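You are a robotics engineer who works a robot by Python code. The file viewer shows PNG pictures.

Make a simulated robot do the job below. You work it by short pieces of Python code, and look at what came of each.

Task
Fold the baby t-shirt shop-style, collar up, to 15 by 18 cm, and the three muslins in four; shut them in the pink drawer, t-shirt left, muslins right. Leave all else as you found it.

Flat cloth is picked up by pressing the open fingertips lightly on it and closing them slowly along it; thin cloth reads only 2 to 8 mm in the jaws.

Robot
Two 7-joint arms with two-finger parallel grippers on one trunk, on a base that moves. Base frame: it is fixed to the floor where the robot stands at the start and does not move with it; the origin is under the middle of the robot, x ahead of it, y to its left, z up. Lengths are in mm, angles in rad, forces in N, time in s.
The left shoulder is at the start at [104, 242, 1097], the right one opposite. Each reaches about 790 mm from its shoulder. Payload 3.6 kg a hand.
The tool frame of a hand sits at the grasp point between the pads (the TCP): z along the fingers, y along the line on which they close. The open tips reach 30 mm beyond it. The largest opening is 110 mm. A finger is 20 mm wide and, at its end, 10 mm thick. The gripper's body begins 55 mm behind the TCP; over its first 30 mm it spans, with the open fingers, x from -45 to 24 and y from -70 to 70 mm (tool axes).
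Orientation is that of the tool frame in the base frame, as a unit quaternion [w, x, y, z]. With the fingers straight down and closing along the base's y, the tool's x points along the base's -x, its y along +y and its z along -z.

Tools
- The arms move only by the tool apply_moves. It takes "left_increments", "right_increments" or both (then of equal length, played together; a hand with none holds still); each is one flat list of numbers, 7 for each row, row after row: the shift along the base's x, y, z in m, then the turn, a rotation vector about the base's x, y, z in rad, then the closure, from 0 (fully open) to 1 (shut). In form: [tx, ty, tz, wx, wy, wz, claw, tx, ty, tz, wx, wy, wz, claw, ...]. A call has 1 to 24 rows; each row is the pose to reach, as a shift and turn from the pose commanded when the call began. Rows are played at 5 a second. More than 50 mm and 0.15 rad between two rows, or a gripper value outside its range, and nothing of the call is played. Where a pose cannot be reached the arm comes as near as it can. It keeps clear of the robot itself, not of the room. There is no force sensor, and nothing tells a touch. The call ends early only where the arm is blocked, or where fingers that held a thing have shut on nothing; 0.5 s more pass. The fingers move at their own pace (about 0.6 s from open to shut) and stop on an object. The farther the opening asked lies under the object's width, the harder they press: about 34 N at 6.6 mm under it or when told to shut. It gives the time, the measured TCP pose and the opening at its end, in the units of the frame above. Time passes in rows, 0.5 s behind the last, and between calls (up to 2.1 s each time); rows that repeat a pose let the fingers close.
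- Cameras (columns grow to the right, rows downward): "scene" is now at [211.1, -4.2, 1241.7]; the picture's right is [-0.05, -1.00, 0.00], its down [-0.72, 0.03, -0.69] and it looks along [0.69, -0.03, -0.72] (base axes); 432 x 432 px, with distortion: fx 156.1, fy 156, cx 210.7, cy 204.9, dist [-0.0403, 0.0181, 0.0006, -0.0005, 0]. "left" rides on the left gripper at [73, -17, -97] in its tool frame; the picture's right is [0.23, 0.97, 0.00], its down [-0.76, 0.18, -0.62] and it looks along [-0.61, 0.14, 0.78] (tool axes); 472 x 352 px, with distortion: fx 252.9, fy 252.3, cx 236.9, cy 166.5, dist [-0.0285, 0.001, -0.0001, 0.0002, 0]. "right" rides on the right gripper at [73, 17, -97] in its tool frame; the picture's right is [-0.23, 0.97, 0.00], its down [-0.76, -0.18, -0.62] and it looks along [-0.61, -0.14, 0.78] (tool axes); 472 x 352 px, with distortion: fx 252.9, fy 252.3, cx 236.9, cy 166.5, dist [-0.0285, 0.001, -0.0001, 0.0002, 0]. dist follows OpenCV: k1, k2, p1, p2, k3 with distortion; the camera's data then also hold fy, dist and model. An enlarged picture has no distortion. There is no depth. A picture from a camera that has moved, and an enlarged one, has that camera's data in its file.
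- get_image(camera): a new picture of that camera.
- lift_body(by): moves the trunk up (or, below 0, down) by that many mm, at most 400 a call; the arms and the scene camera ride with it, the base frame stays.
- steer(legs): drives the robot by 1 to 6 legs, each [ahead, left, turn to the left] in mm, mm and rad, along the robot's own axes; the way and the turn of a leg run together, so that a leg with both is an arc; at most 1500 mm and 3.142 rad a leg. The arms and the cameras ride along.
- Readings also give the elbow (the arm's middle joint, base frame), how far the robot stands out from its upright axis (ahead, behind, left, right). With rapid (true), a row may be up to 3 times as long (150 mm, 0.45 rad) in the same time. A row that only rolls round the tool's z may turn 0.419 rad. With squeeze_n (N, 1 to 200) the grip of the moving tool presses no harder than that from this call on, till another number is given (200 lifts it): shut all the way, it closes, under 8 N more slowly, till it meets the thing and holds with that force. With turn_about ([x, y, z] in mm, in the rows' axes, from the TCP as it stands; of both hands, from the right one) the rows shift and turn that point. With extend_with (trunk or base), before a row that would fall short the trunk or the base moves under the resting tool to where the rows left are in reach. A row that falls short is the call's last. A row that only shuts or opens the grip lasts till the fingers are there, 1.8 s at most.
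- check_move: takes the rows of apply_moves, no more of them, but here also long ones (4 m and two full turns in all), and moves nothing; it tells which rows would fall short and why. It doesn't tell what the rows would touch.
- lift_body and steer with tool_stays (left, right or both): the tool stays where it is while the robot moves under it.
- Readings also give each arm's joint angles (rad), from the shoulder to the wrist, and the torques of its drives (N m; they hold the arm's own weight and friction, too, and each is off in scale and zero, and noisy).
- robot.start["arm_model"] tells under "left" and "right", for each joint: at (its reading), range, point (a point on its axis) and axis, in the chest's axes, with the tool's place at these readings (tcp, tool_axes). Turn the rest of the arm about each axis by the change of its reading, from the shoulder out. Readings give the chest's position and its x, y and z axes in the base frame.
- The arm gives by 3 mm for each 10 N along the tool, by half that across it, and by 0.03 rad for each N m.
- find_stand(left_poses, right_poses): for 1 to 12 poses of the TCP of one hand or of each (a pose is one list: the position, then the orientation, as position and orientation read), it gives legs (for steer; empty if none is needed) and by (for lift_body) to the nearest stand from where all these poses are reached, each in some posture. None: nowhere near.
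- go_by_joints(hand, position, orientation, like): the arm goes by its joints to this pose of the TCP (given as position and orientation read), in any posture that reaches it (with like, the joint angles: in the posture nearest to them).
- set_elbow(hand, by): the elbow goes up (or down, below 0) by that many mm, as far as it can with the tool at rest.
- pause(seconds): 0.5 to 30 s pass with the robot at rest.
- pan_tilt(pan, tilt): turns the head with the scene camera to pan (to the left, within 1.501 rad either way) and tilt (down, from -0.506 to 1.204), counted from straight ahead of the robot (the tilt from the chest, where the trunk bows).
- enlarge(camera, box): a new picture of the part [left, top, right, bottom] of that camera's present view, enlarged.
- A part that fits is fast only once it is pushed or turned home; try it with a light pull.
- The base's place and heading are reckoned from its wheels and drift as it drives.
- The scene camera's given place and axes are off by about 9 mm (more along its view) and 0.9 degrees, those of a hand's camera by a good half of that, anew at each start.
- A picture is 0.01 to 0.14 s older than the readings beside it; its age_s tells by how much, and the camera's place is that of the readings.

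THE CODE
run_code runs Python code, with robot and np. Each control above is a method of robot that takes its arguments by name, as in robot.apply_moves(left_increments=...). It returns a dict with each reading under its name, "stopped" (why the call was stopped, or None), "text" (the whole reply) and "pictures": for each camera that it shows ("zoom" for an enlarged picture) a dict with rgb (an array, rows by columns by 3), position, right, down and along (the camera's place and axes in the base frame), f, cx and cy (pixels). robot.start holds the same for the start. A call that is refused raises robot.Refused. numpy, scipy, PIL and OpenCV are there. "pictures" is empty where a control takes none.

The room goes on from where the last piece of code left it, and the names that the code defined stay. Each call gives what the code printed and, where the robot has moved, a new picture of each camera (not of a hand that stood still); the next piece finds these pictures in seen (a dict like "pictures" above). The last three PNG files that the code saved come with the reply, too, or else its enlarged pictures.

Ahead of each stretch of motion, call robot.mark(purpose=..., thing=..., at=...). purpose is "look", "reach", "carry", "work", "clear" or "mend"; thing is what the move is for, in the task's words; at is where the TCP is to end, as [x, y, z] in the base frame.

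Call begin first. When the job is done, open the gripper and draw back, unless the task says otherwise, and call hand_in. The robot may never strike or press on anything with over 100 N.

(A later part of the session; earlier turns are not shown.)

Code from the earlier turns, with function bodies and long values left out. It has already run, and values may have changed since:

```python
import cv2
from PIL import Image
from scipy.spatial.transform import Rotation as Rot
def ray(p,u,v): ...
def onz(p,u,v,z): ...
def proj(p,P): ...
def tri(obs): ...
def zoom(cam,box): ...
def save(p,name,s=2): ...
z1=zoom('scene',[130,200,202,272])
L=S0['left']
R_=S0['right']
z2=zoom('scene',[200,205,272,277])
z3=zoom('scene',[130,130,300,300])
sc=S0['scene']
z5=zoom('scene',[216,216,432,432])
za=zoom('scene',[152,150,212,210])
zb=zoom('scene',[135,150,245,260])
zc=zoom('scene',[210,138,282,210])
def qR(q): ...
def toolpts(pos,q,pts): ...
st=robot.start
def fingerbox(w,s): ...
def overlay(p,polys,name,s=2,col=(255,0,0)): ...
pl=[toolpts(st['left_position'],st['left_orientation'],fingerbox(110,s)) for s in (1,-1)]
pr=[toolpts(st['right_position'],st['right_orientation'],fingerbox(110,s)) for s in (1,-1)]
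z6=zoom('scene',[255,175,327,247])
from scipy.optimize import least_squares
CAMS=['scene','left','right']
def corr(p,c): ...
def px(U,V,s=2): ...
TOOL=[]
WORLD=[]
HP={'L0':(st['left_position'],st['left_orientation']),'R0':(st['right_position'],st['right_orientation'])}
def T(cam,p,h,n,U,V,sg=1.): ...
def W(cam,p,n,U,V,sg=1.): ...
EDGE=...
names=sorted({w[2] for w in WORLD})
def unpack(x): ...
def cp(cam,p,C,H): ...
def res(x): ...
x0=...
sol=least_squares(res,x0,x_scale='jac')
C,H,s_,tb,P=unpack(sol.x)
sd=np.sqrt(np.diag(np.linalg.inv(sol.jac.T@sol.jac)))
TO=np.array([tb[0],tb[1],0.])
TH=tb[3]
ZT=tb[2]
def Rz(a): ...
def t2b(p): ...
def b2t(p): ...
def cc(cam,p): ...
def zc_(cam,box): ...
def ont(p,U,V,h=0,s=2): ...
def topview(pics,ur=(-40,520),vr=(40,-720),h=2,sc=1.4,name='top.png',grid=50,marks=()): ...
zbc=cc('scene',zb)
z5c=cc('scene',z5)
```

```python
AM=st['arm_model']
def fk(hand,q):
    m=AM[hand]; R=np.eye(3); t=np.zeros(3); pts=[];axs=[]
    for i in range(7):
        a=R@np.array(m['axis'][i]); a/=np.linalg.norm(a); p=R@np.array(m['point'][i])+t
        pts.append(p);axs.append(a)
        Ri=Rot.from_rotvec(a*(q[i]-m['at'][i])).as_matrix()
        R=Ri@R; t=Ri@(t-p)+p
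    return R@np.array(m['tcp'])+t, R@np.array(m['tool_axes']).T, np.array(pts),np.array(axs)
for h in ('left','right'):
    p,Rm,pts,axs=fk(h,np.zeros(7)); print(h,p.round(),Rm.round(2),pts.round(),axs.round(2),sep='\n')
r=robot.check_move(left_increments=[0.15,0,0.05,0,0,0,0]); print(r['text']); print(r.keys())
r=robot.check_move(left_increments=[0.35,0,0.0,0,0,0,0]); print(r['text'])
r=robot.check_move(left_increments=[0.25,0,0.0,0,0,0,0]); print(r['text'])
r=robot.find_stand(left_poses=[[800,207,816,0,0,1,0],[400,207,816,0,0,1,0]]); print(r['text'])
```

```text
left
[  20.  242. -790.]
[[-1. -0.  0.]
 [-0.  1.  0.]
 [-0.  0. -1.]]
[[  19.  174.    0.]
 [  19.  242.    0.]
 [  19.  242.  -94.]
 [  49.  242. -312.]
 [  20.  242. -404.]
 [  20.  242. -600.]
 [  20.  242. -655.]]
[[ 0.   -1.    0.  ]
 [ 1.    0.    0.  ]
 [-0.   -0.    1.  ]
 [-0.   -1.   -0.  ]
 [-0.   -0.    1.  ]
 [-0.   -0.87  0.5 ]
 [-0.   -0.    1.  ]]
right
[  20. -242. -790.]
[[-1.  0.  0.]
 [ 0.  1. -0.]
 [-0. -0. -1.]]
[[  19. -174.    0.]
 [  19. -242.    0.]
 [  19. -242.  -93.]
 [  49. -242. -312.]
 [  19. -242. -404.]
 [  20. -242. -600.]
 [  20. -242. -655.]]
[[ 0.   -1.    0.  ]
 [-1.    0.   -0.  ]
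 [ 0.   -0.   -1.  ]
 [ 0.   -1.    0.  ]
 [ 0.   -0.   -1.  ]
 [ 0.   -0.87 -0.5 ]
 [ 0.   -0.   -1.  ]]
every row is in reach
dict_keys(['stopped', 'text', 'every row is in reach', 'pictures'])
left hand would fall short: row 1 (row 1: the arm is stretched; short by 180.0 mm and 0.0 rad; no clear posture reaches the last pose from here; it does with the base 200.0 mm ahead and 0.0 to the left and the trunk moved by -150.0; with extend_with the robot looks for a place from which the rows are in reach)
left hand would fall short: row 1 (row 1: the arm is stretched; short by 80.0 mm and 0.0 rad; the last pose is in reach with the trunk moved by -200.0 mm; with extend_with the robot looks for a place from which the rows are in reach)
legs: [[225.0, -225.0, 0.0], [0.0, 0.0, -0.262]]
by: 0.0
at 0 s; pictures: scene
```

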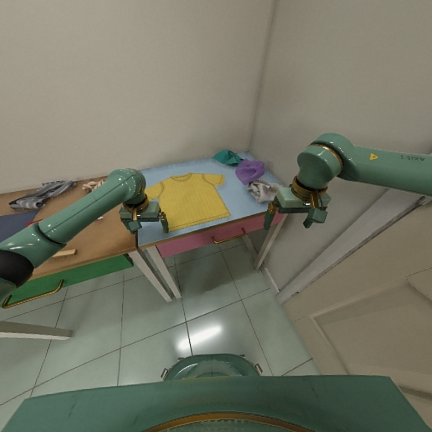

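```python
RD=Rot.from_matrix(np.diag([-1.,1,-1]))
STATE=dict(st)
CMD={h:(np.array(st[h+'_position']),qR(st[h+'_orientation'])) for h in ('left','right')}
WID={'left':110.,'right':110.}
def upd(r,sync=False):
    for k,v in r.items():
        if k!='pictures': STATE[k]=v
    if sync:
        for h in CMD: CMD[h]=(np.array(STATE[h+'_position']),qR(STATE[h+'_orientation']))
def ori(yaw=0,lu=0,lv=0):   # table frame, degrees; lu,lv: where the hand's body leans
    return Rot.from_rotvec(np.radians([-lv,lu,0]))*Rz(np.radians(yaw))*RD
def tip2tcp(p,o):
    Rb=Rz(TH)*o; return t2b(p)-Rb.apply([0,0,30]),Rb
def tcp2tip(P,Rb): return b2t(np.array(P)+Rb.apply([0,0,30])),Rz(-TH)*Rb
def cur(h): return tcp2tip(*CMD[h])
def meas(h): return tcp2tip(STATE[h+'_position'],qR(STATE[h+'_orientation']))
def chest(): return np.array(STATE['chest position']),np.array(STATE['chest axes']).T
def simarm(h,poses,q=None,ch=None):
    cpos,cR=ch or chest(); q=np.array(STATE[h+'_joint angles'] if q is None else q,float); rng=np.array(AM[h]['range']); out=[]
    for Pb,Rb in poses:
        pt=cR.T@(Pb-cpos); Rt=cR.T@Rb.as_matrix()
        for it in range(40):
            p,Rm,pts,axs=fk(h,q)
            e=np.r_[(pt-p)/300,Rot.from_matrix(Rt@Rm.T).as_rotvec()]
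            if np.linalg.norm(e)<5e-4: break
            J=np.vstack([np.cross(axs,p-pts).T/300,axs.T])
            dq=J.T@np.linalg.solve(J@J.T+1e-3*np.eye(6),e)
            lim=((q<=rng[:,0]+.021)&(dq<0))|((q>=rng[:,1]-.021)&(dq>0))
            if lim.any():
                J[:,lim]=0; dq=J.T@np.linalg.solve(J@J.T+1e-3*np.eye(6),e)
            q=np.clip(q+dq*min(1,.2/np.abs(dq).max()),rng[:,0]+.02,rng[:,1]-.02)
        out.append((q.copy(),b2t(cR@pts[3]+cpos),b2t(cR@pts[5]+cpos),np.linalg.norm(e)*300))
    return out
def seg(p0,o0,w0,p1,o1,w1,n,ease=False):
    rv=(o1*o0.inv()).as_rotvec(); out=[]
    for i in range(1,n+1):
        s=i/n
        if ease: s=s*s*(3-2*s)*.5+s*.5
        out.append((np.array(p0)*(1-s)+np.array(p1)*s,Rot.from_rotvec(rv*s)*o0,w0*(1-s)+w1*s))
    return out
def path(h,wps,start=None):
    # wps: (p or None, o or None, width or None, rows)
    p,o,w=start or (*cur(h),WID[h]); out=[]
    for wp in wps:
        p1=p if wp[0] is None else np.array(wp[0],float); o1=o if wp[1] is None else wp[1]; w1=w if wp[2] is None else wp[2]
        out+=seg(p,o,w,p1,o1,w1,wp[3],len(wp)>4); p,o,w=p1,o1,w1
    return out
def smooth(tr,start,k=1,keep=1):
    P=np.array([start]+[t[0] for t in tr])
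    for _ in range(k):
        Q=P.copy(); Q[1:-keep]=(P[:-keep-1]+2*P[1:-keep]+P[2:len(P)-keep+1])/4; P=Q
    return [(P[i+1],t[1],t[2]) for i,t in enumerate(tr)]
def rows(h,tr):
    P0,R0=CMD[h]; out=[]
    for p,o,w in tr:
        Pb,Rb=tip2tcp(p,o); out+=list((Pb-P0)/1000)+list((Rb*R0.inv()).as_rotvec())+[float(np.clip(1-w/110,0,1))]
    return [float(x) for x in out]
def steps(h,tr):
    ps=[CMD[h]]+[tip2tcp(p,o) for p,o,w in tr]
    return max(np.linalg.norm(a[0]-b[0]) for a,b in zip(ps,ps[1:])),max((a[1]*b[1].inv()).magnitude() for a,b in zip(ps,ps[1:]))
def pad(L,R):
    if L and R:
        n=max(len(L),len(R)); L=L+[L[-1]]*(n-len(L)); R=R+[R[-1]]*(n-len(R))
    return L,R
def chk(L=None,R=None,every=0,ch=None):
    L,R=pad(L,R)
    for h,tr in (('left',L),('right',R)):
        if not tr: continue
        s=simarm(h,[tip2tcp(p,o) for p,o,w in tr],ch=ch); E=np.array([x[1] for x in s]); Q=np.array([x[0] for x in s])
        print(h,len(tr),'rows; step %.0f mm %.3f rad'%steps(h,tr),'| err max %.1f'%max(x[3] for x in s),'elbow v min %.0f z min %.0f'%(E[:,1].min(),E[:,2].min()),'end',E[-1].round(),Q[-1].round(2),'dq max %.2f'%np.abs(np.diff(np.vstack([STATE[h+'_joint angles'],Q]),axis=0)).max())
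        if every:
            for x,t in list(zip(s,tr))[::every]: print('   ',t[0].round(),x[0].round(2),x[1].round(),round(x[3],1))
    if ch is None:
        n=len(L or R); idx=np.unique(np.linspace(0,n-1,min(n,24)).round().astype(int))
        kw={h+'_increments':rows(h,[tr[i] for i in idx]) for h,tr in (('left',L),('right',R)) if tr}
        print(robot.check_move(**kw)['text'])
def status(hs=('left','right')):
    for h in hs:
        p,o=meas(h); c,oc=cur(h)
        print(h,'tip',p.round(1),'d',(p-c).round(1),'rot %.3f'%(o*oc.inv()).magnitude(),'w',STATE[h+'_width'],'elb',b2t(STATE[h+'_elbow']).round(),'q',np.round(STATE[h+'_joint angles'],2),'tq',np.round(STATE[h+'_joint torques'],1))
def go(L=None,R=None,quiet=False,**kw):
    L,R=pad(L,R); n=len(L or R); k=int(np.ceil(n/24)); cuts=np.linspace(0,n,k+1).round().astype(int)
    for a,b in zip(cuts,cuts[1:]):
        args={h+'_increments':rows(h,tr[a:b]) for h,tr in (('left',L),('right',R)) if tr}
        r=robot.apply_moves(**args,**kw); upd(r)
        for h,tr in (('left',L),('right',R)):
            if tr: CMD[h]=tip2tcp(*tr[b-1][:2]); WID[h]=tr[b-1][2]
        if r['stopped'] or 'short' in r['text']:
            print('STOPPED',r['stopped'],r['text']); status(); upd(r,True); raise RuntimeError('stopped')
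    if not quiet: print('t',r['t']); status([h for h,tr in (('left',L),('right',R)) if tr])
    return r
def mark(purpose,thing,p): robot.mark(purpose=purpose,thing=thing,at=[float(x) for x in (t2b(p)+[0,0,30]).round()])
print(cur('left')[0],cur('right')[0])
Lp=path('left',[((40,-46,60),ori(-20,-5),90,2),((20,-70,130),ori(-70,-15),60,7)])
Rp=path('right',[((-60,-370,115),ori(35,-15),60,9)])
chk(Lp,Rp,every=2)
```

```text
[ 40.321 -46.446  12.426] [-152.552 -444.92   113.126]
left 9 rows; step 24 mm 0.127 rad | err max 0.0 elbow v min 196 z min 193 end [-68. 196. 232.] [ 1.4   0.64 -1.01  2.04  2.16 -2.58  1.27] dq max 0.08
    [ 40. -46.  36.] [ 1.23  0.67 -1.    1.79  1.96 -2.29  1.74] [-88. 209. 193.] 0.0
    [ 37. -49.  70.] [ 1.3   0.68 -1.02  1.88  2.02 -2.36  1.7 ] [-81. 211. 210.] 0.0
    [ 31. -56.  90.] [ 1.34  0.67 -1.02  1.93  2.06 -2.44  1.57] [-76. 205. 218.] 0.0
    [ 26. -63. 110.] [ 1.37  0.65 -1.02  1.99  2.11 -2.51  1.43] [-72. 201. 226.] 0.0
    [ 20. -70. 130.] [ 1.4   0.64 -1.01  2.04  2.16 -2.58  1.27] [-68. 196. 232.] 0.0
right 9 rows; step 13 mm 0.104 rad | err max 0.1 elbow v min -635 z min 338 end [-296. -552.  464.] [ 2.39  0.51 -2.28  1.98 -1.75  1.04 -2.98] dq max 0.28
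    [-142. -437.  113.] [ 1.88  0.91 -1.63  2.07 -2.15  1.87 -2.68] [-356. -635.  338.] 0.0
    [-122. -420.  114.] [ 1.89  0.85 -1.64  2.06 -2.18  1.82 -2.8 ] [-338. -625.  341.] 0.0
    [-101. -403.  114.] [ 1.9   0.79 -1.65  2.04 -2.2   1.77 -2.93] [-322. -615.  343.] 0.0
    [ -81. -387.  115.] [ 2.07  0.71 -1.86  2.01 -2.08  1.53 -2.98] [-309. -600.  380.] 0.1
    [ -60. -370.  115.] [ 2.39  0.51 -2.28  1.98 -1.75  1.04 -2.98] [-296. -552.  464.] 0.1
every row is in reach
at 0 s; pictures: scene
```

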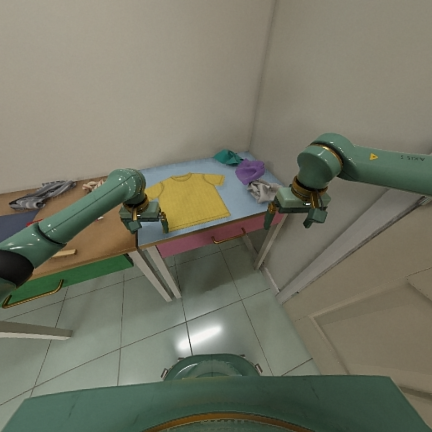

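```python
Z0={h:fk(h,np.zeros(7)) for h in ('left','right')}
def rotm(a,t): return Rot.from_rotvec(a*t).as_matrix()
def pk1(a,p,q):
    p=p-a*(a@p);q=q-a*(a@q); return np.arctan2(a@np.cross(p,q),p@q)
def three(a1,a2,a3,M):
    # R(a1)R(a2)R(a3)=M
    p=a3;q=M@a3;c=a1@a2; al=(c*(a2@p)-a1@q)/(c*c-1); be=(c*(a1@q)-a2@p)/(c*c-1); cr=np.cross(a1,a2)
    g2=(1-al*al-be*be-2*al*be*c)/(cr@cr)
    if g2<0: return []
    out=[]
    for sg in (1,-1):
        z=al*a1+be*a2+sg*np.sqrt(g2)*cr; t2=pk1(a2,p,z); t1=pk1(a1,z,q)
        M3=(rotm(a1,t1)@rotm(a2,t2)).T@M; v=np.cross(a3,a2); out.append([t1,t2,pk1(a3,v,M3@v)])
    return out
def iks(h,Pb,Rb,ch=None,sw=np.radians(np.arange(0,131,10))):
    cpos,cR=ch or chest(); p0,R0,pts,ax=Z0[h]; rng=np.array(AM[h]['range'])
    pt=cR.T@(Pb-cpos); M=cR.T@Rb.as_matrix()@R0.T; S=pts[1];E=pts[3];Wr=pts[5]
    Wt=pt+M@(Wr-p0); d=np.linalg.norm(Wt-S)
    qs=np.linspace(.2,2.513,60); ds=np.array([np.linalg.norm(E+rotm(ax[3],t)@(Wr-E)-S) for t in qs]) if h not in _DS else _DS[h]; _DS[h]=ds
    if d>ds[0] or d<ds[-1]: return d,[]
    q4=np.interp(-d,-ds,qs); R4=rotm(ax[3],q4); w=E+R4@(Wr-E)-S; n=(Wt-S)/d
    def frame(a,b):
        a=a/np.linalg.norm(a);b=b-a*(a@b);b/=np.linalg.norm(b);return np.stack([a,b,np.cross(a,b)],1)
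    F0=frame(w,E-S); dn=cR.T@[0,0,-1.]; out=[]
    for s in sw:
        Ms=frame(n,rotm(n,s*(1 if h=='left' else -1))@dn)@F0.T
        for a in three(ax[0],ax[1],ax[2],Ms):
            for b in three(ax[4],ax[5],ax[6],(Ms@R4).T@M):
                q=np.array(a+[q4]+b)
                if np.all(q>rng[:,0]+.02) and np.all(q<rng[:,1]-.02): out.append((np.degrees(s),q,b2t(cR@(S+Ms@(E-S))+cpos)))
    return d,out
_DS={}
def stand(u,v,hd):
    Rr=Rz(TH+hd); b=t2b([u,v,0]);b[2]=0
    return b+Rr.apply(st['chest position']),Rr.as_matrix()@np.array(st['chest axes']).T
CH=stand(-265,-150,-0.1)
def scan(h,p,lu=0,lv=0,ch=None,yaws=range(-180,180,30)):
    print(h,p,'lean',lu,lv,end=' ')
    for br in (1,-1):
        s=''
        for y in yaws:
            d,o=iks(h,*tip2tcp(p,ori(y,lu,lv)),ch=ch)
            o=[x for x in o if np.sign(x[1][5])==br and x[2][2]>90 and x[2][1]>-610]
            if o: s+=' %d(%d-%d)'%(y,o[0][0],o[-1][0])
        print('\n    d=%d br'%d,br,s,end='')
    print()
for p,lu in [((325,-354,0),0),((350,-354,330),-50),((70,-354,0),-30),((70,-354,0),0),((140,-100,0),0),((380,-240,0),0)]: scan('right',p,lu,ch=CH)
for p,lu in [((325,-94,0),0),((350,-94,330),-50),((70,-94,0),-30),((140,-420,0),0)]: scan('left',p,lu,ch=CH)
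```

```text
right (325, -354, 0) lean 0 0 
    d=523 br 1  -180(0-130) -150(0-130) -120(0-130) -90(0-130) -60(20-130) -30(0-130) 0(0-130) 30(0-130) 60(0-130) 90(0-130) 120(0-130) 150(0-130)
    d=523 br -1  -180(0-130) -150(0-130) -120(0-100) -90(0-130) -60(0-130) -30(0-130) 0(0-130) 30(0-130) 60(0-130) 90(0-130) 120(0-130) 150(0-130)
right (350, -354, 330) lean -50 0 
    d=399 br 1  -180(29-130) -150(29-130) -120(29-130) -90(29-130) -60(29-130) -30(40-130) 0(29-130) 30(29-130) 60(29-110) 90(29-130) 120(29-130) 150(29-130)
    d=399 br -1  -180(29-130) -150(29-130) -120(29-130) -60(29-130) -30(29-130) 0(29-130) 30(29-130) 60(29-130) 90(29-130) 120(29-130) 150(29-130)
right (70, -354, 0) lean -30 0 
    d=202 br 1 
    d=202 br -1 
right (70, -354, 0) lean 0 0 
    d=279 br 1  -180(50-130) -150(50-130) -120(50-130) -90(50-130) -60(50-130) -30(50-130) 0(119-130) 30(50-130) 60(50-130) 90(50-119) 120(50-130) 150(50-130)
    d=279 br -1  -180(50-130) -150(50-130) -120(50-130) -90(50-130) -60(50-50) -30(50-130) 0(50-130) 30(50-130) 60(50-130) 90(50-130) 120(50-130) 150(50-130)
right (140, -100, 0) lean 0 0 
    d=455 br 1  -180(40-130) -150(40-130) -120(40-130) -90(40-130) -60(40-130) -30(40-130) 0(40-130) 30(40-130) 60(40-130) 90(40-130) 120(40-130) 150(40-130)
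    d=455 br -1  -180(40-130) -150(40-130) -120(40-130) -90(40-130) -60(40-130) -30(40-130) 0(40-130) 30(40-130) 60(40-130) 90(40-130) 120(40-130) 150(40-130)
right (380, -240, 0) lean 0 0 
    d=597 br 1  -180(0-130) -150(0-130) -120(0-130) -90(0-130) -60(0-130) -30(10-130) 0(0-20) 30(0-130) 60(0-130) 90(0-130) 120(0-130) 150(0-130)
    d=597 br -1  -180(0-130) -150(0-130) -90(0-130) -60(0-130) -30(0-130) 0(0-130) 30(0-130) 60(0-130) 90(0-130) 120(0-130) 150(0-130)
left (325, -94, 0) lean 0 0 
    d=504 br 1  -180(20-130) -150(20-130) -120(20-130) -90(20-130) -60(20-130) -30(20-130) 0(20-130) 30(29-130) 60(20-130) 90(20-130) 120(20-130) 150(20-130)
    d=504 br -1  -180(20-130) -150(20-130) -120(20-130) -90(20-130) -60(20-130) -30(20-130) 0(20-130) 30(20-130) 60(20-130) 90(20-130) 120(20-130) 150(20-130)
left (350, -94, 330) lean -50 0 
    d=392 br 1  -180(59-130) -150(59-130) -120(59-130) -90(59-130) -60(59-130) -30(59-130) 0(90-130) 30(59-130) 60(59-130) 90(59-130) 120(59-130) 150(59-130)
    d=392 br -1  -180(59-130) -150(59-130) -120(59-130) -90(59-130) -60(59-130) -30(59-130) 0(59-130) 30(59-130) 90(59-130) 120(59-130) 150(59-130)
left (70, -94, 0) lean -30 0 
    d=239 br 1 
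    d=239 br -1 
left (140, -420, 0) lean 0 0 
    d=581 br 1 
    d=581 br -1
at 0 s; pictures: none, as the robot has not moved
```

```python
Lp=path('left',[((40,-48,55),ori(-22),100,2),((-15,-119,110),ori(-67),50,11)])
Rp=path('right',[((-33,-375,110),ori(-121),50,13)])
Lp=smooth(Lp,cur('left')[0])
chk(Lp,Rp,every=3)
```

```text
left 13 rows; step 21 mm 0.071 rad | err max 0.0 elbow v min 150 z min 193 end [-58. 150. 231.] [ 1.43  0.49 -1.08  1.85  2.33 -2.54  1.36] dq max 0.07
    [ 40. -47.  34.] [ 1.23  0.65 -1.    1.75  2.   -2.3   1.71] [-87. 205. 193.] 0.0
    [ 30. -61.  65.] [ 1.31  0.64 -1.02  1.79  2.12 -2.38  1.65] [-76. 198. 210.] 0.0
    [ 15. -80.  80.] [ 1.35  0.59 -1.04  1.81  2.19 -2.44  1.55] [-70. 184. 216.] 0.0
    [  -0. -100.   95.] [ 1.39  0.55 -1.06  1.83  2.26 -2.49  1.46] [-64. 167. 223.] 0.0
    [ -15. -119.  110.] [ 1.43  0.49 -1.08  1.85  2.33 -2.54  1.36] [-58. 150. 231.] 0.0
right 13 rows; step 11 mm 0.140 rad | err max 0.0 elbow v min -635 z min 297 end [-256. -556.  297.] [ 1.7   0.5  -1.39  1.59 -2.38  2.09 -0.96] dq max 0.14
    [-143. -440.  113.] [ 1.86  0.91 -1.6   2.05 -2.15  1.91 -2.48] [-356. -635.  333.] 0.0
    [-116. -423.  112.] [ 1.81  0.81 -1.55  1.95 -2.19  1.95 -2.08] [-328. -620.  325.] 0.0
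    [ -88. -407.  111.] [ 1.77  0.71 -1.49  1.84 -2.24  1.99 -1.69] [-302. -602.  315.] 0.0
    [ -61. -391.  111.] [ 1.73  0.61 -1.44  1.72 -2.31  2.04 -1.32] [-278. -581.  306.] 0.0
    [ -33. -375.  110.] [ 1.7   0.5  -1.39  1.59 -2.38  2.09 -0.96] [-256. -556.  297.] 0.0
every row is in reach
at 0 s; pictures: scene
```

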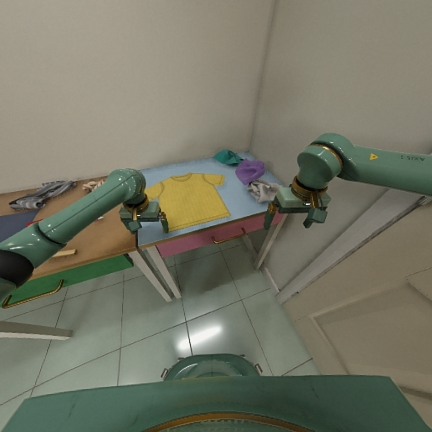

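```python
mark('reach','baby t-shirt',(322,-224,0))
r=go(Lp,Rp); print(r['text'])
```

```text
t 3.9
left tip [ -15.  -119.1  110.9] d [-0.  -0.1  0.9] rot 0.004 w 50.0 elb [-55. 153. 242.] q [ 1.48  0.51 -1.13  1.85  2.31 -2.46  1.32] tq [15.   0.6  6.4  0.9 -0.   0.  -0.2]
right tip [ -33.5 -374.7  110.6] d [-0.5  0.3  0.6] rot 0.006 w 50.3 elb [-257. -557.  297.] q [ 1.7   0.5  -1.4   1.6  -2.37  2.1  -0.96] tq [17.4  0.9  4.4  1.4 -0.   0.   0.1]
t: 3.9
left_position: [495.0, 121.8, 914.9]
left_orientation: [0.0, 0.423, 0.906, 0.001]
left_width: 50.0
left_joint angles: [1.482, 0.51, -1.129, 1.85, 2.313, -2.459, 1.319]
left_joint torques: [15.03, 0.56, 6.43, 0.88, -0.05, 0.05, -0.17]
left_elbow: [378.0, 371.0, 1016.1]
right_position: [551.1, -128.3, 914.6]
right_orientation: [-0.001, 0.788, 0.616, -0.001]
right_width: 50.3
right_joint angles: [1.705, 0.503, -1.396, 1.595, -2.374, 2.098, -0.962]
right_joint torques: [17.45, 0.92, 4.41, 1.39, -0.03, 0.03, 0.14]
right_elbow: [389.9, -366.9, 1071.0]
left joints allow a turn about the tool's z of: [4.538, -2.618]
right joints allow a turn about the tool's z of: [4.189, -2.269]
trunk travel left (down, up): [-215.0, 549.0]
robot x, y, heading: [-0.0, -0.7, -0.002]
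stands out: [610.0, 270.0, 440.0, 430.0]
chest position: [85.4, -0.1, 1100.6]
chest axes: [[0.9717, 0.0, -0.2361], [0.0, 1.0, 0.0], [0.2361, 0.0, 0.9717]]
head pan, tilt: [-0.047, 0.805]
at 4 s; pictures: scene, right, left
```

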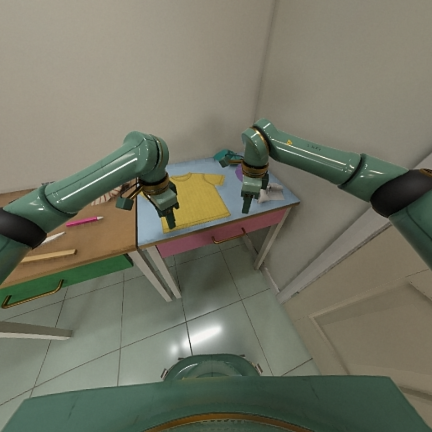

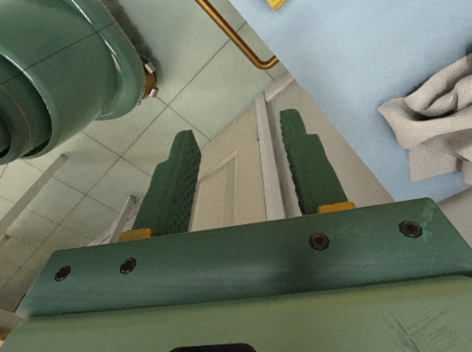

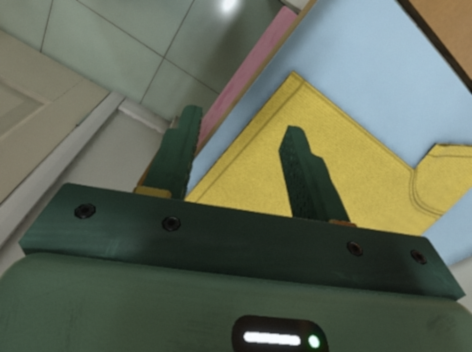

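```python
S1={k:dict(v) for k,v in seen.items()}; ST1=dict(STATE)
p=cc('right',S1['right']); print(p['position'])
im=cv2.resize(p['rgb'],None,fx=2,fy=2,interpolation=cv2.INTER_CUBIC).copy()
for z,rad,col in [(0,250,(255,0,0)),(300,200,(0,255,0)),(690,160,(0,0,255)),(774,160,(255,255,0))]:
    a=np.linspace(-2,2,60); uv=proj(p,np.stack([rad*np.cos(a),rad*np.sin(a),a*0+z],1))*2
    ok=(np.abs(uv)<1500).all(1); cv2.polylines(im,[uv[ok].astype(np.int32)],False,col,1)
Image.fromarray(im).save('a.png')
for u,v in [(120,25),(143,70),(130,110),(60,148),(10,160),(10,110),(90,2)]:
    o,d=ray(p,u,v); print((u,v),[ (o+d*(z-o[2])/d[2]).round() for z in (774,640,400,200)])
z=zoom('scene',[120,130,310,320]); save(z,'b.png')
```

```text
[ 589.339  -58.775 1011.472]
(120, 25) [array([483., -48., 774.]), array([423., -42., 640.]), array([316., -31., 400.]), array([226., -22., 200.])]
(143, 70) [array([476., -87., 774.]), array([ 412., -103.,  640.]), array([ 297., -131.,  400.]), array([ 201., -154.,  200.])]
(130, 110) [array([ 437., -112.,  774.]), array([ 351., -143.,  640.]), array([ 196., -197.,  400.]), array([  68., -242.,  200.])]
(60, 148) [array([ 330., -111.,  774.]), array([ 184., -141.,  640.]), array([ -78., -194.,  400.]), array([-296., -238.,  200.])]
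(10, 160) [array([259., -95., 774.]), array([  73., -115.,  640.]), array([-261., -151.,  400.]), array([-539., -181.,  200.])]
(10, 110) [array([323., -53., 774.]), array([173., -50., 640.]), array([-95., -44., 400.]), array([-319.,  -39.,  200.])]
(90, 2) [array([473., -24., 774.]), array([408.,  -4., 640.]), array([291.,  31., 400.]), array([193.,  60., 200.])]
at 4 s; pictures: a.png, b.png
```

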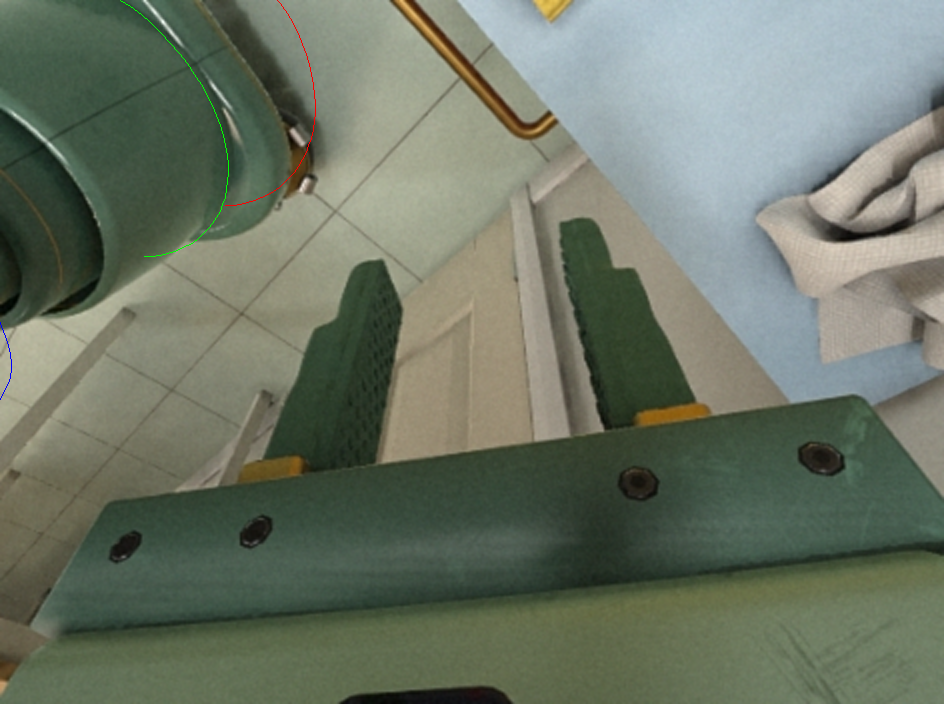

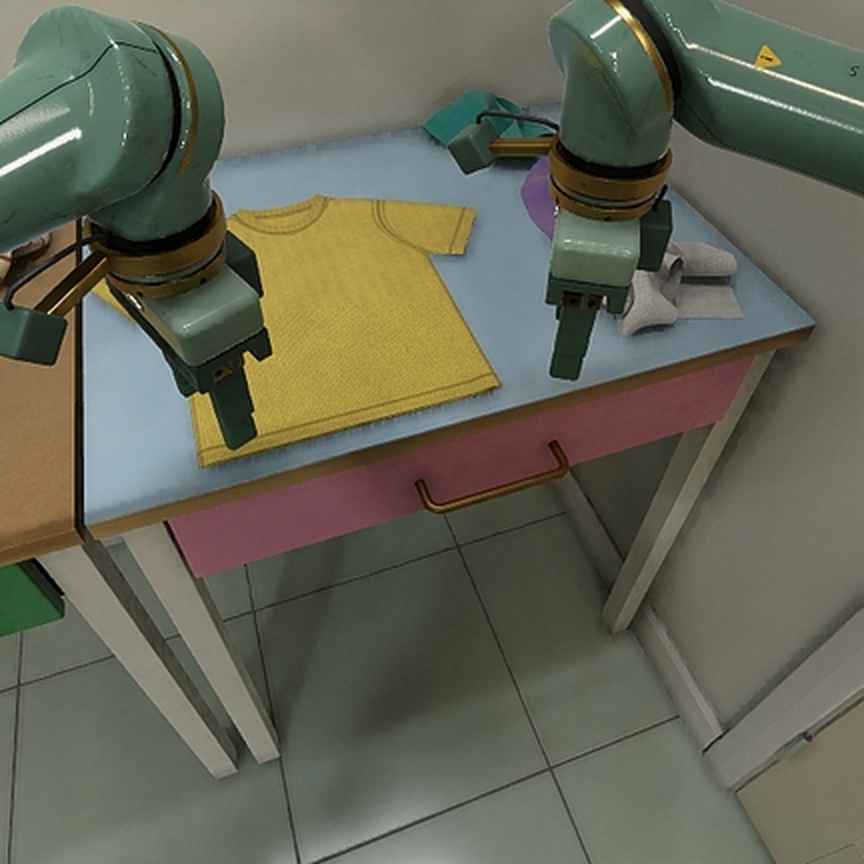

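```python
pl=cc('left',S1['left']); pr=cc('right',S1['right'])
print(ont(pl,294,71,3,1),ont(pl,413.5,167.5,3,1),ont(pl,435,143,3,1),ont(pr,276,11,3,1))
print(b2t(tri([(pl,294,71),(cc('scene',z1),*px(402,401))])[0]),b2t(tri([(pl,413.5,167.5),(zbc,*px(184,375))])[0]),b2t(tri([(pr,276,11),(zbc,*px(752,513))])[0]))
mark('reach','baby t-shirt',(230,-224,110))
r=robot.steer(legs=[[238,55,0.07]]); upd(r,True); print(r['text']); status()
```

```text
[ 25.9 -88.    3. ] [227.2 -85.8   3. ] [213.9 -50.9   3. ] [  24.9 -361.2    3. ]
[ 28.902 -88.604  -6.574] [241.177 -87.352 -10.474] [  25.507 -360.365   -1.274]
t: 8.0
left_position: [719.0, 219.3, 914.4]
left_orientation: [0.0, 0.392, 0.92, 0.001]
left_width: 50.0
left_joint angles: [1.48, 0.511, -1.129, 1.852, 2.313, -2.459, 1.321]
left_joint torques: [14.23, -0.28, 7.05, 0.68, -0.06, 0.05, -0.08]
left_elbow: [585.9, 459.9, 1015.9]
right_position: [792.1, -26.3, 915.0]
right_orientation: [-0.001, 0.767, 0.642, -0.002]
right_width: 50.3
right_joint angles: [1.705, 0.503, -1.396, 1.597, -2.372, 2.098, -0.962]
right_joint torques: [16.87, 0.57, 4.38, 1.11, -0.06, -0.01, 0.1]
right_elbow: [647.9, -275.1, 1072.1]
trunk travel left (down, up): [-214.0, 549.0]
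robot x, y, heading: [236.2, 65.7, 0.072]
stands out: [610.0, 300.0, 440.0, 430.0]
chest position: [319.1, 70.4, 1100.5]
chest axes: [[0.9695, 0.0655, -0.2362], [-0.0675, 0.9977, -0.0004], [0.2356, 0.0163, 0.9717]]
head pan, tilt: [-0.047, 0.805]
left tip [227.6 -90.3 110.4] d [0. 0. 0.] rot 0.000 w 50.0 elb [169. 178. 242.] q [ 1.48  0.51 -1.13  1.85  2.31 -2.46  1.32] tq [14.2 -0.3  7.   0.7 -0.1  0.  -0.1]
right tip [ 226.6 -346.6  111. ] d [0. 0. 0.] rot 0.000 w 50.3 elb [  17. -543.  298.] q [ 1.7   0.5  -1.4   1.6  -2.37  2.1  -0.96] tq [16.9  0.6  4.4  1.1 -0.1 -0.   0.1]
at 8 s; pictures: scene, right, left
```

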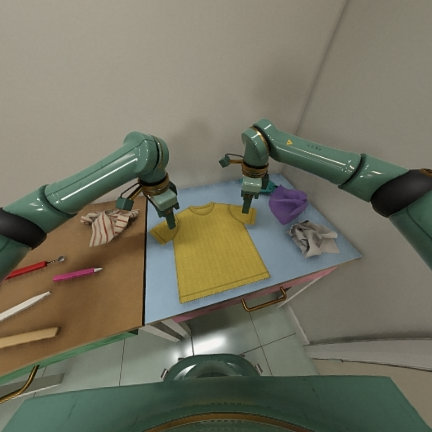

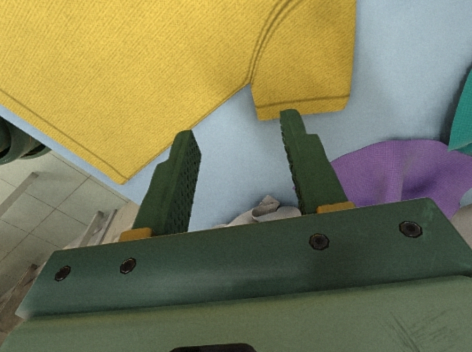

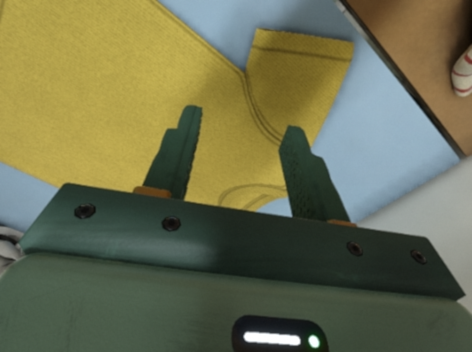

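```python
S2={k:dict(v) for k,v in seen.items()}; ST2=dict(STATE)
y1=zoom('scene',[135,185,285,335]); save(y1,'a.png')
y2=zoom('scene',[235,150,375,290]); save(y2,'b.png')
Image.fromarray(np.vstack([cv2.resize(S2[k]['rgb'],None,fx=2,fy=2,interpolation=cv2.INTER_CUBIC)[:480] for k in ('left','right')])).save('c.png')
```

```text
at 8 s; pictures: a.png, b.png, c.png
```

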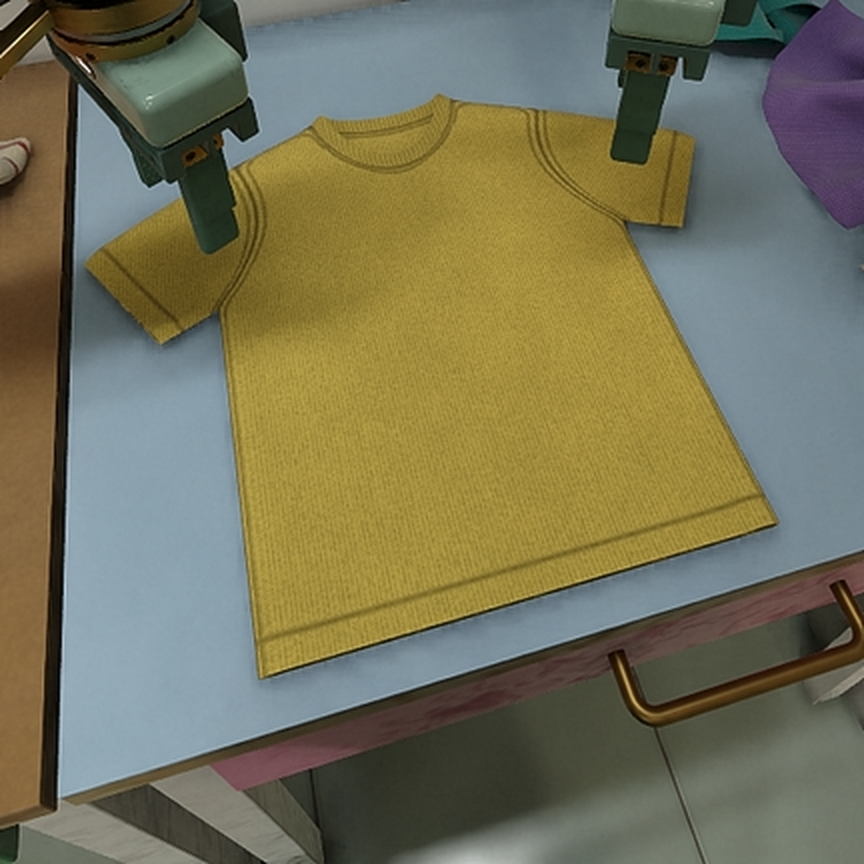

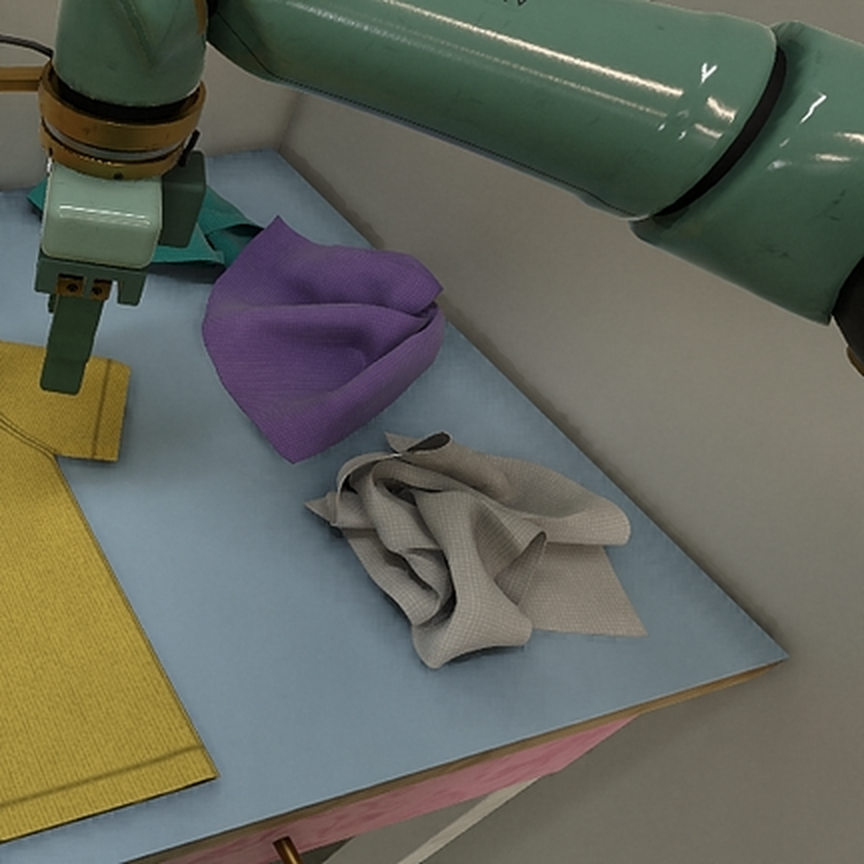

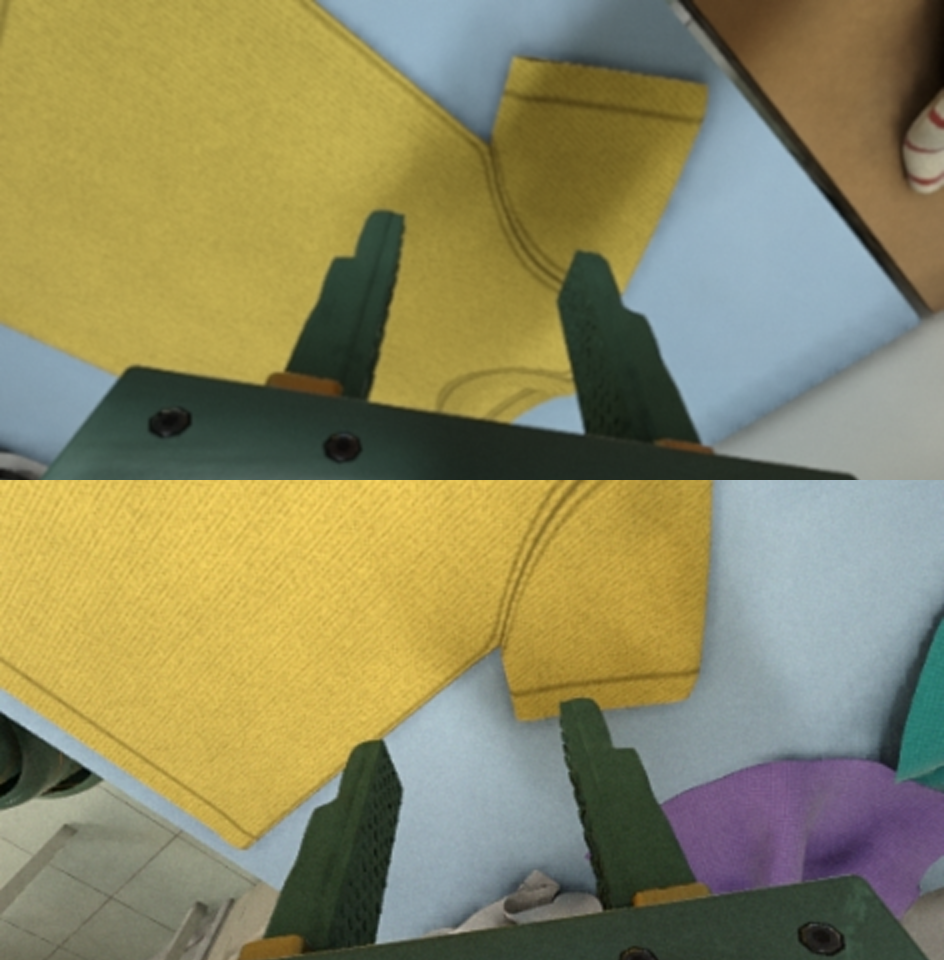

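```python
HP={'L0':(st['left_position'],st['left_orientation']),'R0':(st['right_position'],st['right_orientation']),
    'L2':(ST2['left_position'],ST2['left_orientation']),'R2':(ST2['right_position'],ST2['right_orientation'])}
OB=[] # cam,pic,handkey,stand,name,uv,sigma
for cam,p,n,uv,sg in WORLD: OB.append((cam,p,None if cam=='scene' else cam[0].upper()+'0',0,n,uv,sg))
def O(cam,p,hk,sd,n,U,V,sg=1.,s=2): OB.append((cam,p,hk,sd,n,px(U,V,s),sg))
for n,U,V in [('hemR',752,513),('pitL',184,375),('pitR',624,280),('slRt',709,203),('slRb',686,282),('neckL',295,204),('neckR',431,177)]: O('scene',zb,None,0,n,U,V)
for n,U,V in [('sc',294,71),('pitL',413.5,167.5),('slLb',435,143)]: O('left',S1['left'],'L2',0,n,U,V,1,1)
O('right',S1['right'],'R2',0,'hemR',276,11,1,1)
for n,U,V in [('sc',259,679),('hemR',778,523),('pitL',219,312),('pitR',625,220),('slRt',696,138),('slRb',683,227),('slLb',162,344),('slLt',84,266),('neckL',321,115),('neckR',440,94),('tc',59,797),('hl',617,655),('hr',838,585)]: O('scene',y1,None,1,n,U,V)
for n,U,V in [('pitL',492,147),('slLb',514,57),('slLt',709,86)]: O('left',S2['left'],'L2',1,n,U,V)
for n,U,V in [('pitR',501,647-480),('slRb',517,722-480),('hemR',244,849-480),('slRt',692,701-480)]: O('right',S2['right'],'R2',1,n,U,V)
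ED=[(cam,p,None if cam=='scene' else cam[0].upper()+'0',0,uv,k) for cam,p,uv,k in EDGE]
for k,U,V in [('f',788,657),('r',788,657),('r',276,150),('b',276,150),('f',122,863)]: ED.append(('scene',y2,None,1,px(U,V),k))
for k,U,V in [('f',863,546),('f',59,797),('l',59,797),('l',78,85)]: ED.append(('scene',y1,None,1,px(U,V),k))
# near finger's outer tip corners in the scene picture
for n,U,V in [((10,-33,30),203,254),((-10,-33,30),238,239)]: T('scene',y1,'L2',n,U,V,3)
for n,U,V in [((10,-33,30),612,160),((-10,-33,30),647,163)]: T('scene',y1,'R2',n,U,V,3)
names=sorted({o[4] for o in OB}); ONCLOTH=[n for n in names if n[:2] in ('sc','he','pi','sl','ne')]
NS=2
def unpack(x):
    C={c:x[6*i:6*i+6] for i,c in enumerate(CAMS)}
    H={h:x[18+3*i:21+3*i] for i,h in enumerate(HP)}; k=18+3*len(HP)
    s=x[k:k+4]; tb=x[k+4:k+7]; SD=x[k+7:k+7+3*NS].reshape(NS,3); k+=7+3*NS
    return C,H,s,tb,SD,{n:x[k+3*i:k+3+3*i] for i,n in enumerate(names)}
def res(x):
    C,H,s,tb,SD,P=unpack(x); r=[]; zt,Wd,Dp=tb; cache={}
    def cp(cam,p,hk):
        if id(p) not in cache:
            q=corr(p,C[cam])
            if hk: q['position']=q['position']+H[hk]
            cache[id(p)]=q
        return cache[id(p)]
    for c in CAMS:
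        k=1 if c=='scene' else .6
        r+=list(C[c][:3]/(np.array([4.5,4.5,8])*k))+list(C[c][3:]/(0.009*k))
    for h in H: r+=list(H[h]/2.)
    for cam,p,h,n,uv,sg in TOOL:
        pt=n if not isinstance(n,str) else (s[0],(1 if n[1]=='+' else -1)*s[int(n[2])],s[3])
        r+=list((proj(cp(cam,p,None if cam=='scene' else h),toolpts(*HP[h],[pt])+H[h])[0]-uv)/sg)
    for cam,p,hk,sd,n,uv,sg in OB:
        X=rotm(np.array([0,0,1.]),SD[sd,2])@P[n]+[SD[sd,0],SD[sd,1],zt]
        r+=list((proj(cp(cam,p,hk),X)[0]-uv)/sg)
    r+=[(P['tile'][2]+zt)/1]+list(P['tc']/.5)+[(P['hl'][2]-P['hr'][2])/.5,(P['dc'][2]-P['dr'][2])/1]+[(P[n][2]-2.5)/1. for n in ONCLOTH]
    for cam,p,hk,sd,uv,k in ED:
        th=SD[sd,2]; X=onz(cp(cam,p,hk),*uv,zt)-[SD[sd,0],SD[sd,1],0]; u=X[0]*np.cos(th)+X[1]*np.sin(th); v=-X[0]*np.sin(th)+X[1]*np.cos(th)
        r.append({'f':u,'l':v,'b':(u-Dp)/2,'r':(v+Wd)/1.5}[k]/1.0)
    r+=list((SD[1]-SD[0])/[5,5,.01])
    return np.array(r)
def p0(n):
    if n in P: return b2t(P[n])
    o=[o for o in OB if o[4]==n][0]; return b2t(onz(cc(o[0],o[1]),*o[5],ZT+2))
x0=np.concatenate([C[c] for c in CAMS]+[np.zeros(3*len(HP)),s_,[ZT,683,494],[TO[0],TO[1],TH]*NS]+[p0(n) for n in names])
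sol=least_squares(res,x0,x_scale='jac',loss='soft_l1')
C2,H2,s2,tb2,SD,P2=unpack(sol.x)
print(C2,H2,s2,tb2,SD,{k:v.round(1).tolist() for k,v in P2.items()},sep='\n'); print(sol.fun.round(1))
sd=np.sqrt(np.diag(np.linalg.inv(sol.jac.T@sol.jac))); print(unpack(sd)[3])
```

```text
{'scene': array([ -1.385,   1.184, -20.745,   0.008,  -0.011,  -0.008]), 'left': array([-2.042,  0.69 , -6.891,  0.002, -0.006,  0.006]), 'right': array([ 1.002, -3.992, -3.443, -0.009, -0.004, -0.002])}
{'L0': array([ 0.332, -0.027,  0.405]), 'R0': array([ 2.082, -0.01 ,  2.087]), 'L2': array([-1.454, -1.409, -0.478]), 'R2': array([-0.086,  1.343, -2.835])}
[ 22.652  45.667  25.1   -61.88 ]
[774.052 689.565 496.894]
[[476.425 241.606   0.294]
 [479.024 242.175   0.292]]
{'dc': [4.8, -54.3, -135.0], 'dr': [2.7, -631.5, -135.0], 'hemR': [22.6, -360.0, 2.6], 'hl': [2.6, -274.5, -81.3], 'hr': [2.6, -413.9, -81.3], 'neckL': [377.1, -178.4, 2.4], 'neckR': [377.0, -272.4, 2.5], 'pitL': [226.1, -89.1, 1.9], 'pitR': [227.1, -361.8, 2.1], 'sc': [21.5, -89.9, 2.7], 'slLb': [209.3, -53.7, 3.1], 'slLt': [282.1, -7.2, 2.5], 'slRb': [210.1, -397.3, 3.1], 'slRt': [284.3, -444.0, 2.7], 'tc': [0.1, -0.2, -0.0], 'tile': [260.8, -448.4, -774.0]}
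[-0.3  0.3 -2.6  0.9 -1.2 -0.9 -0.8  0.3 -1.4  0.3 -1.1  1.1  0.4 -1.5 -0.7 -1.7 -0.8 -0.3  0.2 -0.   0.2  1.  -0.   1.  -0.7 -0.7 -0.2 -0.   0.7 -1.4 -0.2
 -0.4  0.   0.3  0.2  0.3 -0.3  0.2  0.1 -0.4  0.8  0.2  0.6 -0.5 -1.6  0.1  0.1 -0.2  0.  -0.1 -0.1  0.  -0.   0.1 -0.4 -0.8  0.6  1.1  0.6 -1.9 -0.1  2.
  0.1  0.1  0.   0.2 -0.2  0.2 -0.1 -0.2  0.   0.4  0.1  0.1  0.8  0.2  0.1  0.1 -0.3 -1.5  0.5  0.5  0.2 -0.6 -0.6 -0.1 -0.5  0.4 -0.3  0.   0.1 -0.3  0.2
 -0.1  0.2  0.2 -0.3 -0.1 -0.2 -0.   0.2  0.1  0.  -0.1 -0.1  0.2  0.1  0.4 -0.1  0.1 -0.3  0.4 -0.6  0.6 -0.7  0.7  0.6 -0.1 -0.8  0.2 -0.  -0.6  0.4  0.2
  0.2  0.2  0.3 -0.9 -0.1 -0.1 -0.4 -0.7  0.1  0.9 -0.5 -0.1 -0.7 -0.3  0.1 -0.1 -0.3 -0.   0.  -0.5 -0.5  0.1  0.2 -0.4  0.2  0.5 -0.   1.2  0.   0.  -0.3
  0.8  0.1  0.1  0.1 -0.1 -0.1 -0.1  0.   0.1 -0.6 -0.2  0.7  0.4  0.  -0.  -0.1  0.4  0.3 -0.5  0.8  0.3 -0.2 -0.5  0.   0.2 -0.4 -0.   0.  -0.1  0.1 -0.1
 -0.  -0.6 -0.4  0.2  0.6  0.   0.6  0.2  0.1 -1.1 -0.1 -1.   0.3 -0.3  0.2  0.3 -0.3 -0.4  0.2  0.6 -0.2  1.   0.8 -0.6  0.3 -0.1  0.5  0.2 -0.3 -0.3 -1.5
 -0.3  1.7  0.1 -0.1  0.7  0.5  0.1 -0.1]
[1.828 3.733 3.358]
at 8 s; pictures: none, as the robot has not moved
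```

```python
C=C2; TO=np.array([SD[1,0],SD[1,1],0.]); TH=SD[1,2]; ZT=tb2[0]
def dirv(a): return np.array([np.cos(np.radians(a)),np.sin(np.radians(a)),0])
top=topview([cc('scene',p) for p in (S2['scene'],y2,y1)],name=None)
top0=None
eL=np.array([331.5,-95.5,0]); eR=np.array([332,-355.5,0])
gL=eL-21*dirv(27); gR=eR-21*dirv(-27)
topview([cc('scene',p) for p in (S2['scene'],y2,y1)],marks=[eL,eR,gL,gR])
topview([cc('left',S2['left'])],ur=(180,420),vr=(20,-230),sc=3,marks=[eL,gL],name='a.png')
topview([cc('right',S2['right'])],ur=(180,420),vr=(-230,-480),sc=3,marks=[eR,gR],name='b.png')
oL=ori(-63); oR=ori(-117)
Lp=path('left',[(gL+[-8,0,45],oL,34,5),(gL+[0,0,8],oL,34,4,'e')]); Rp=path('right',[(gR+[-8,0,45],oR,34,5),(gR+[0,0,10],oR,34,4,'e')])
Lp=smooth(Lp,cur('left')[0]);Rp=smooth(Rp,cur('right')[0])
chk(Lp,Rp)
```

```text
left 9 rows; step 21 mm 0.001 rad | err max 0.0 elbow v min 116 z min 161 end [138. 116. 161.] [ 1.19  0.27 -0.85  1.36  1.75 -2.39  0.78] dq max 0.09
right 9 rows; step 21 mm 0.001 rad | err max 0.0 elbow v min -533 z min 253 end [  49. -462.  253.] [ 1.57  0.21 -1.42  0.96 -2.4   1.84 -1.17] dq max 0.11
every row is in reach
at 8 s; pictures: scene, top.png, a.png, b.png
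```

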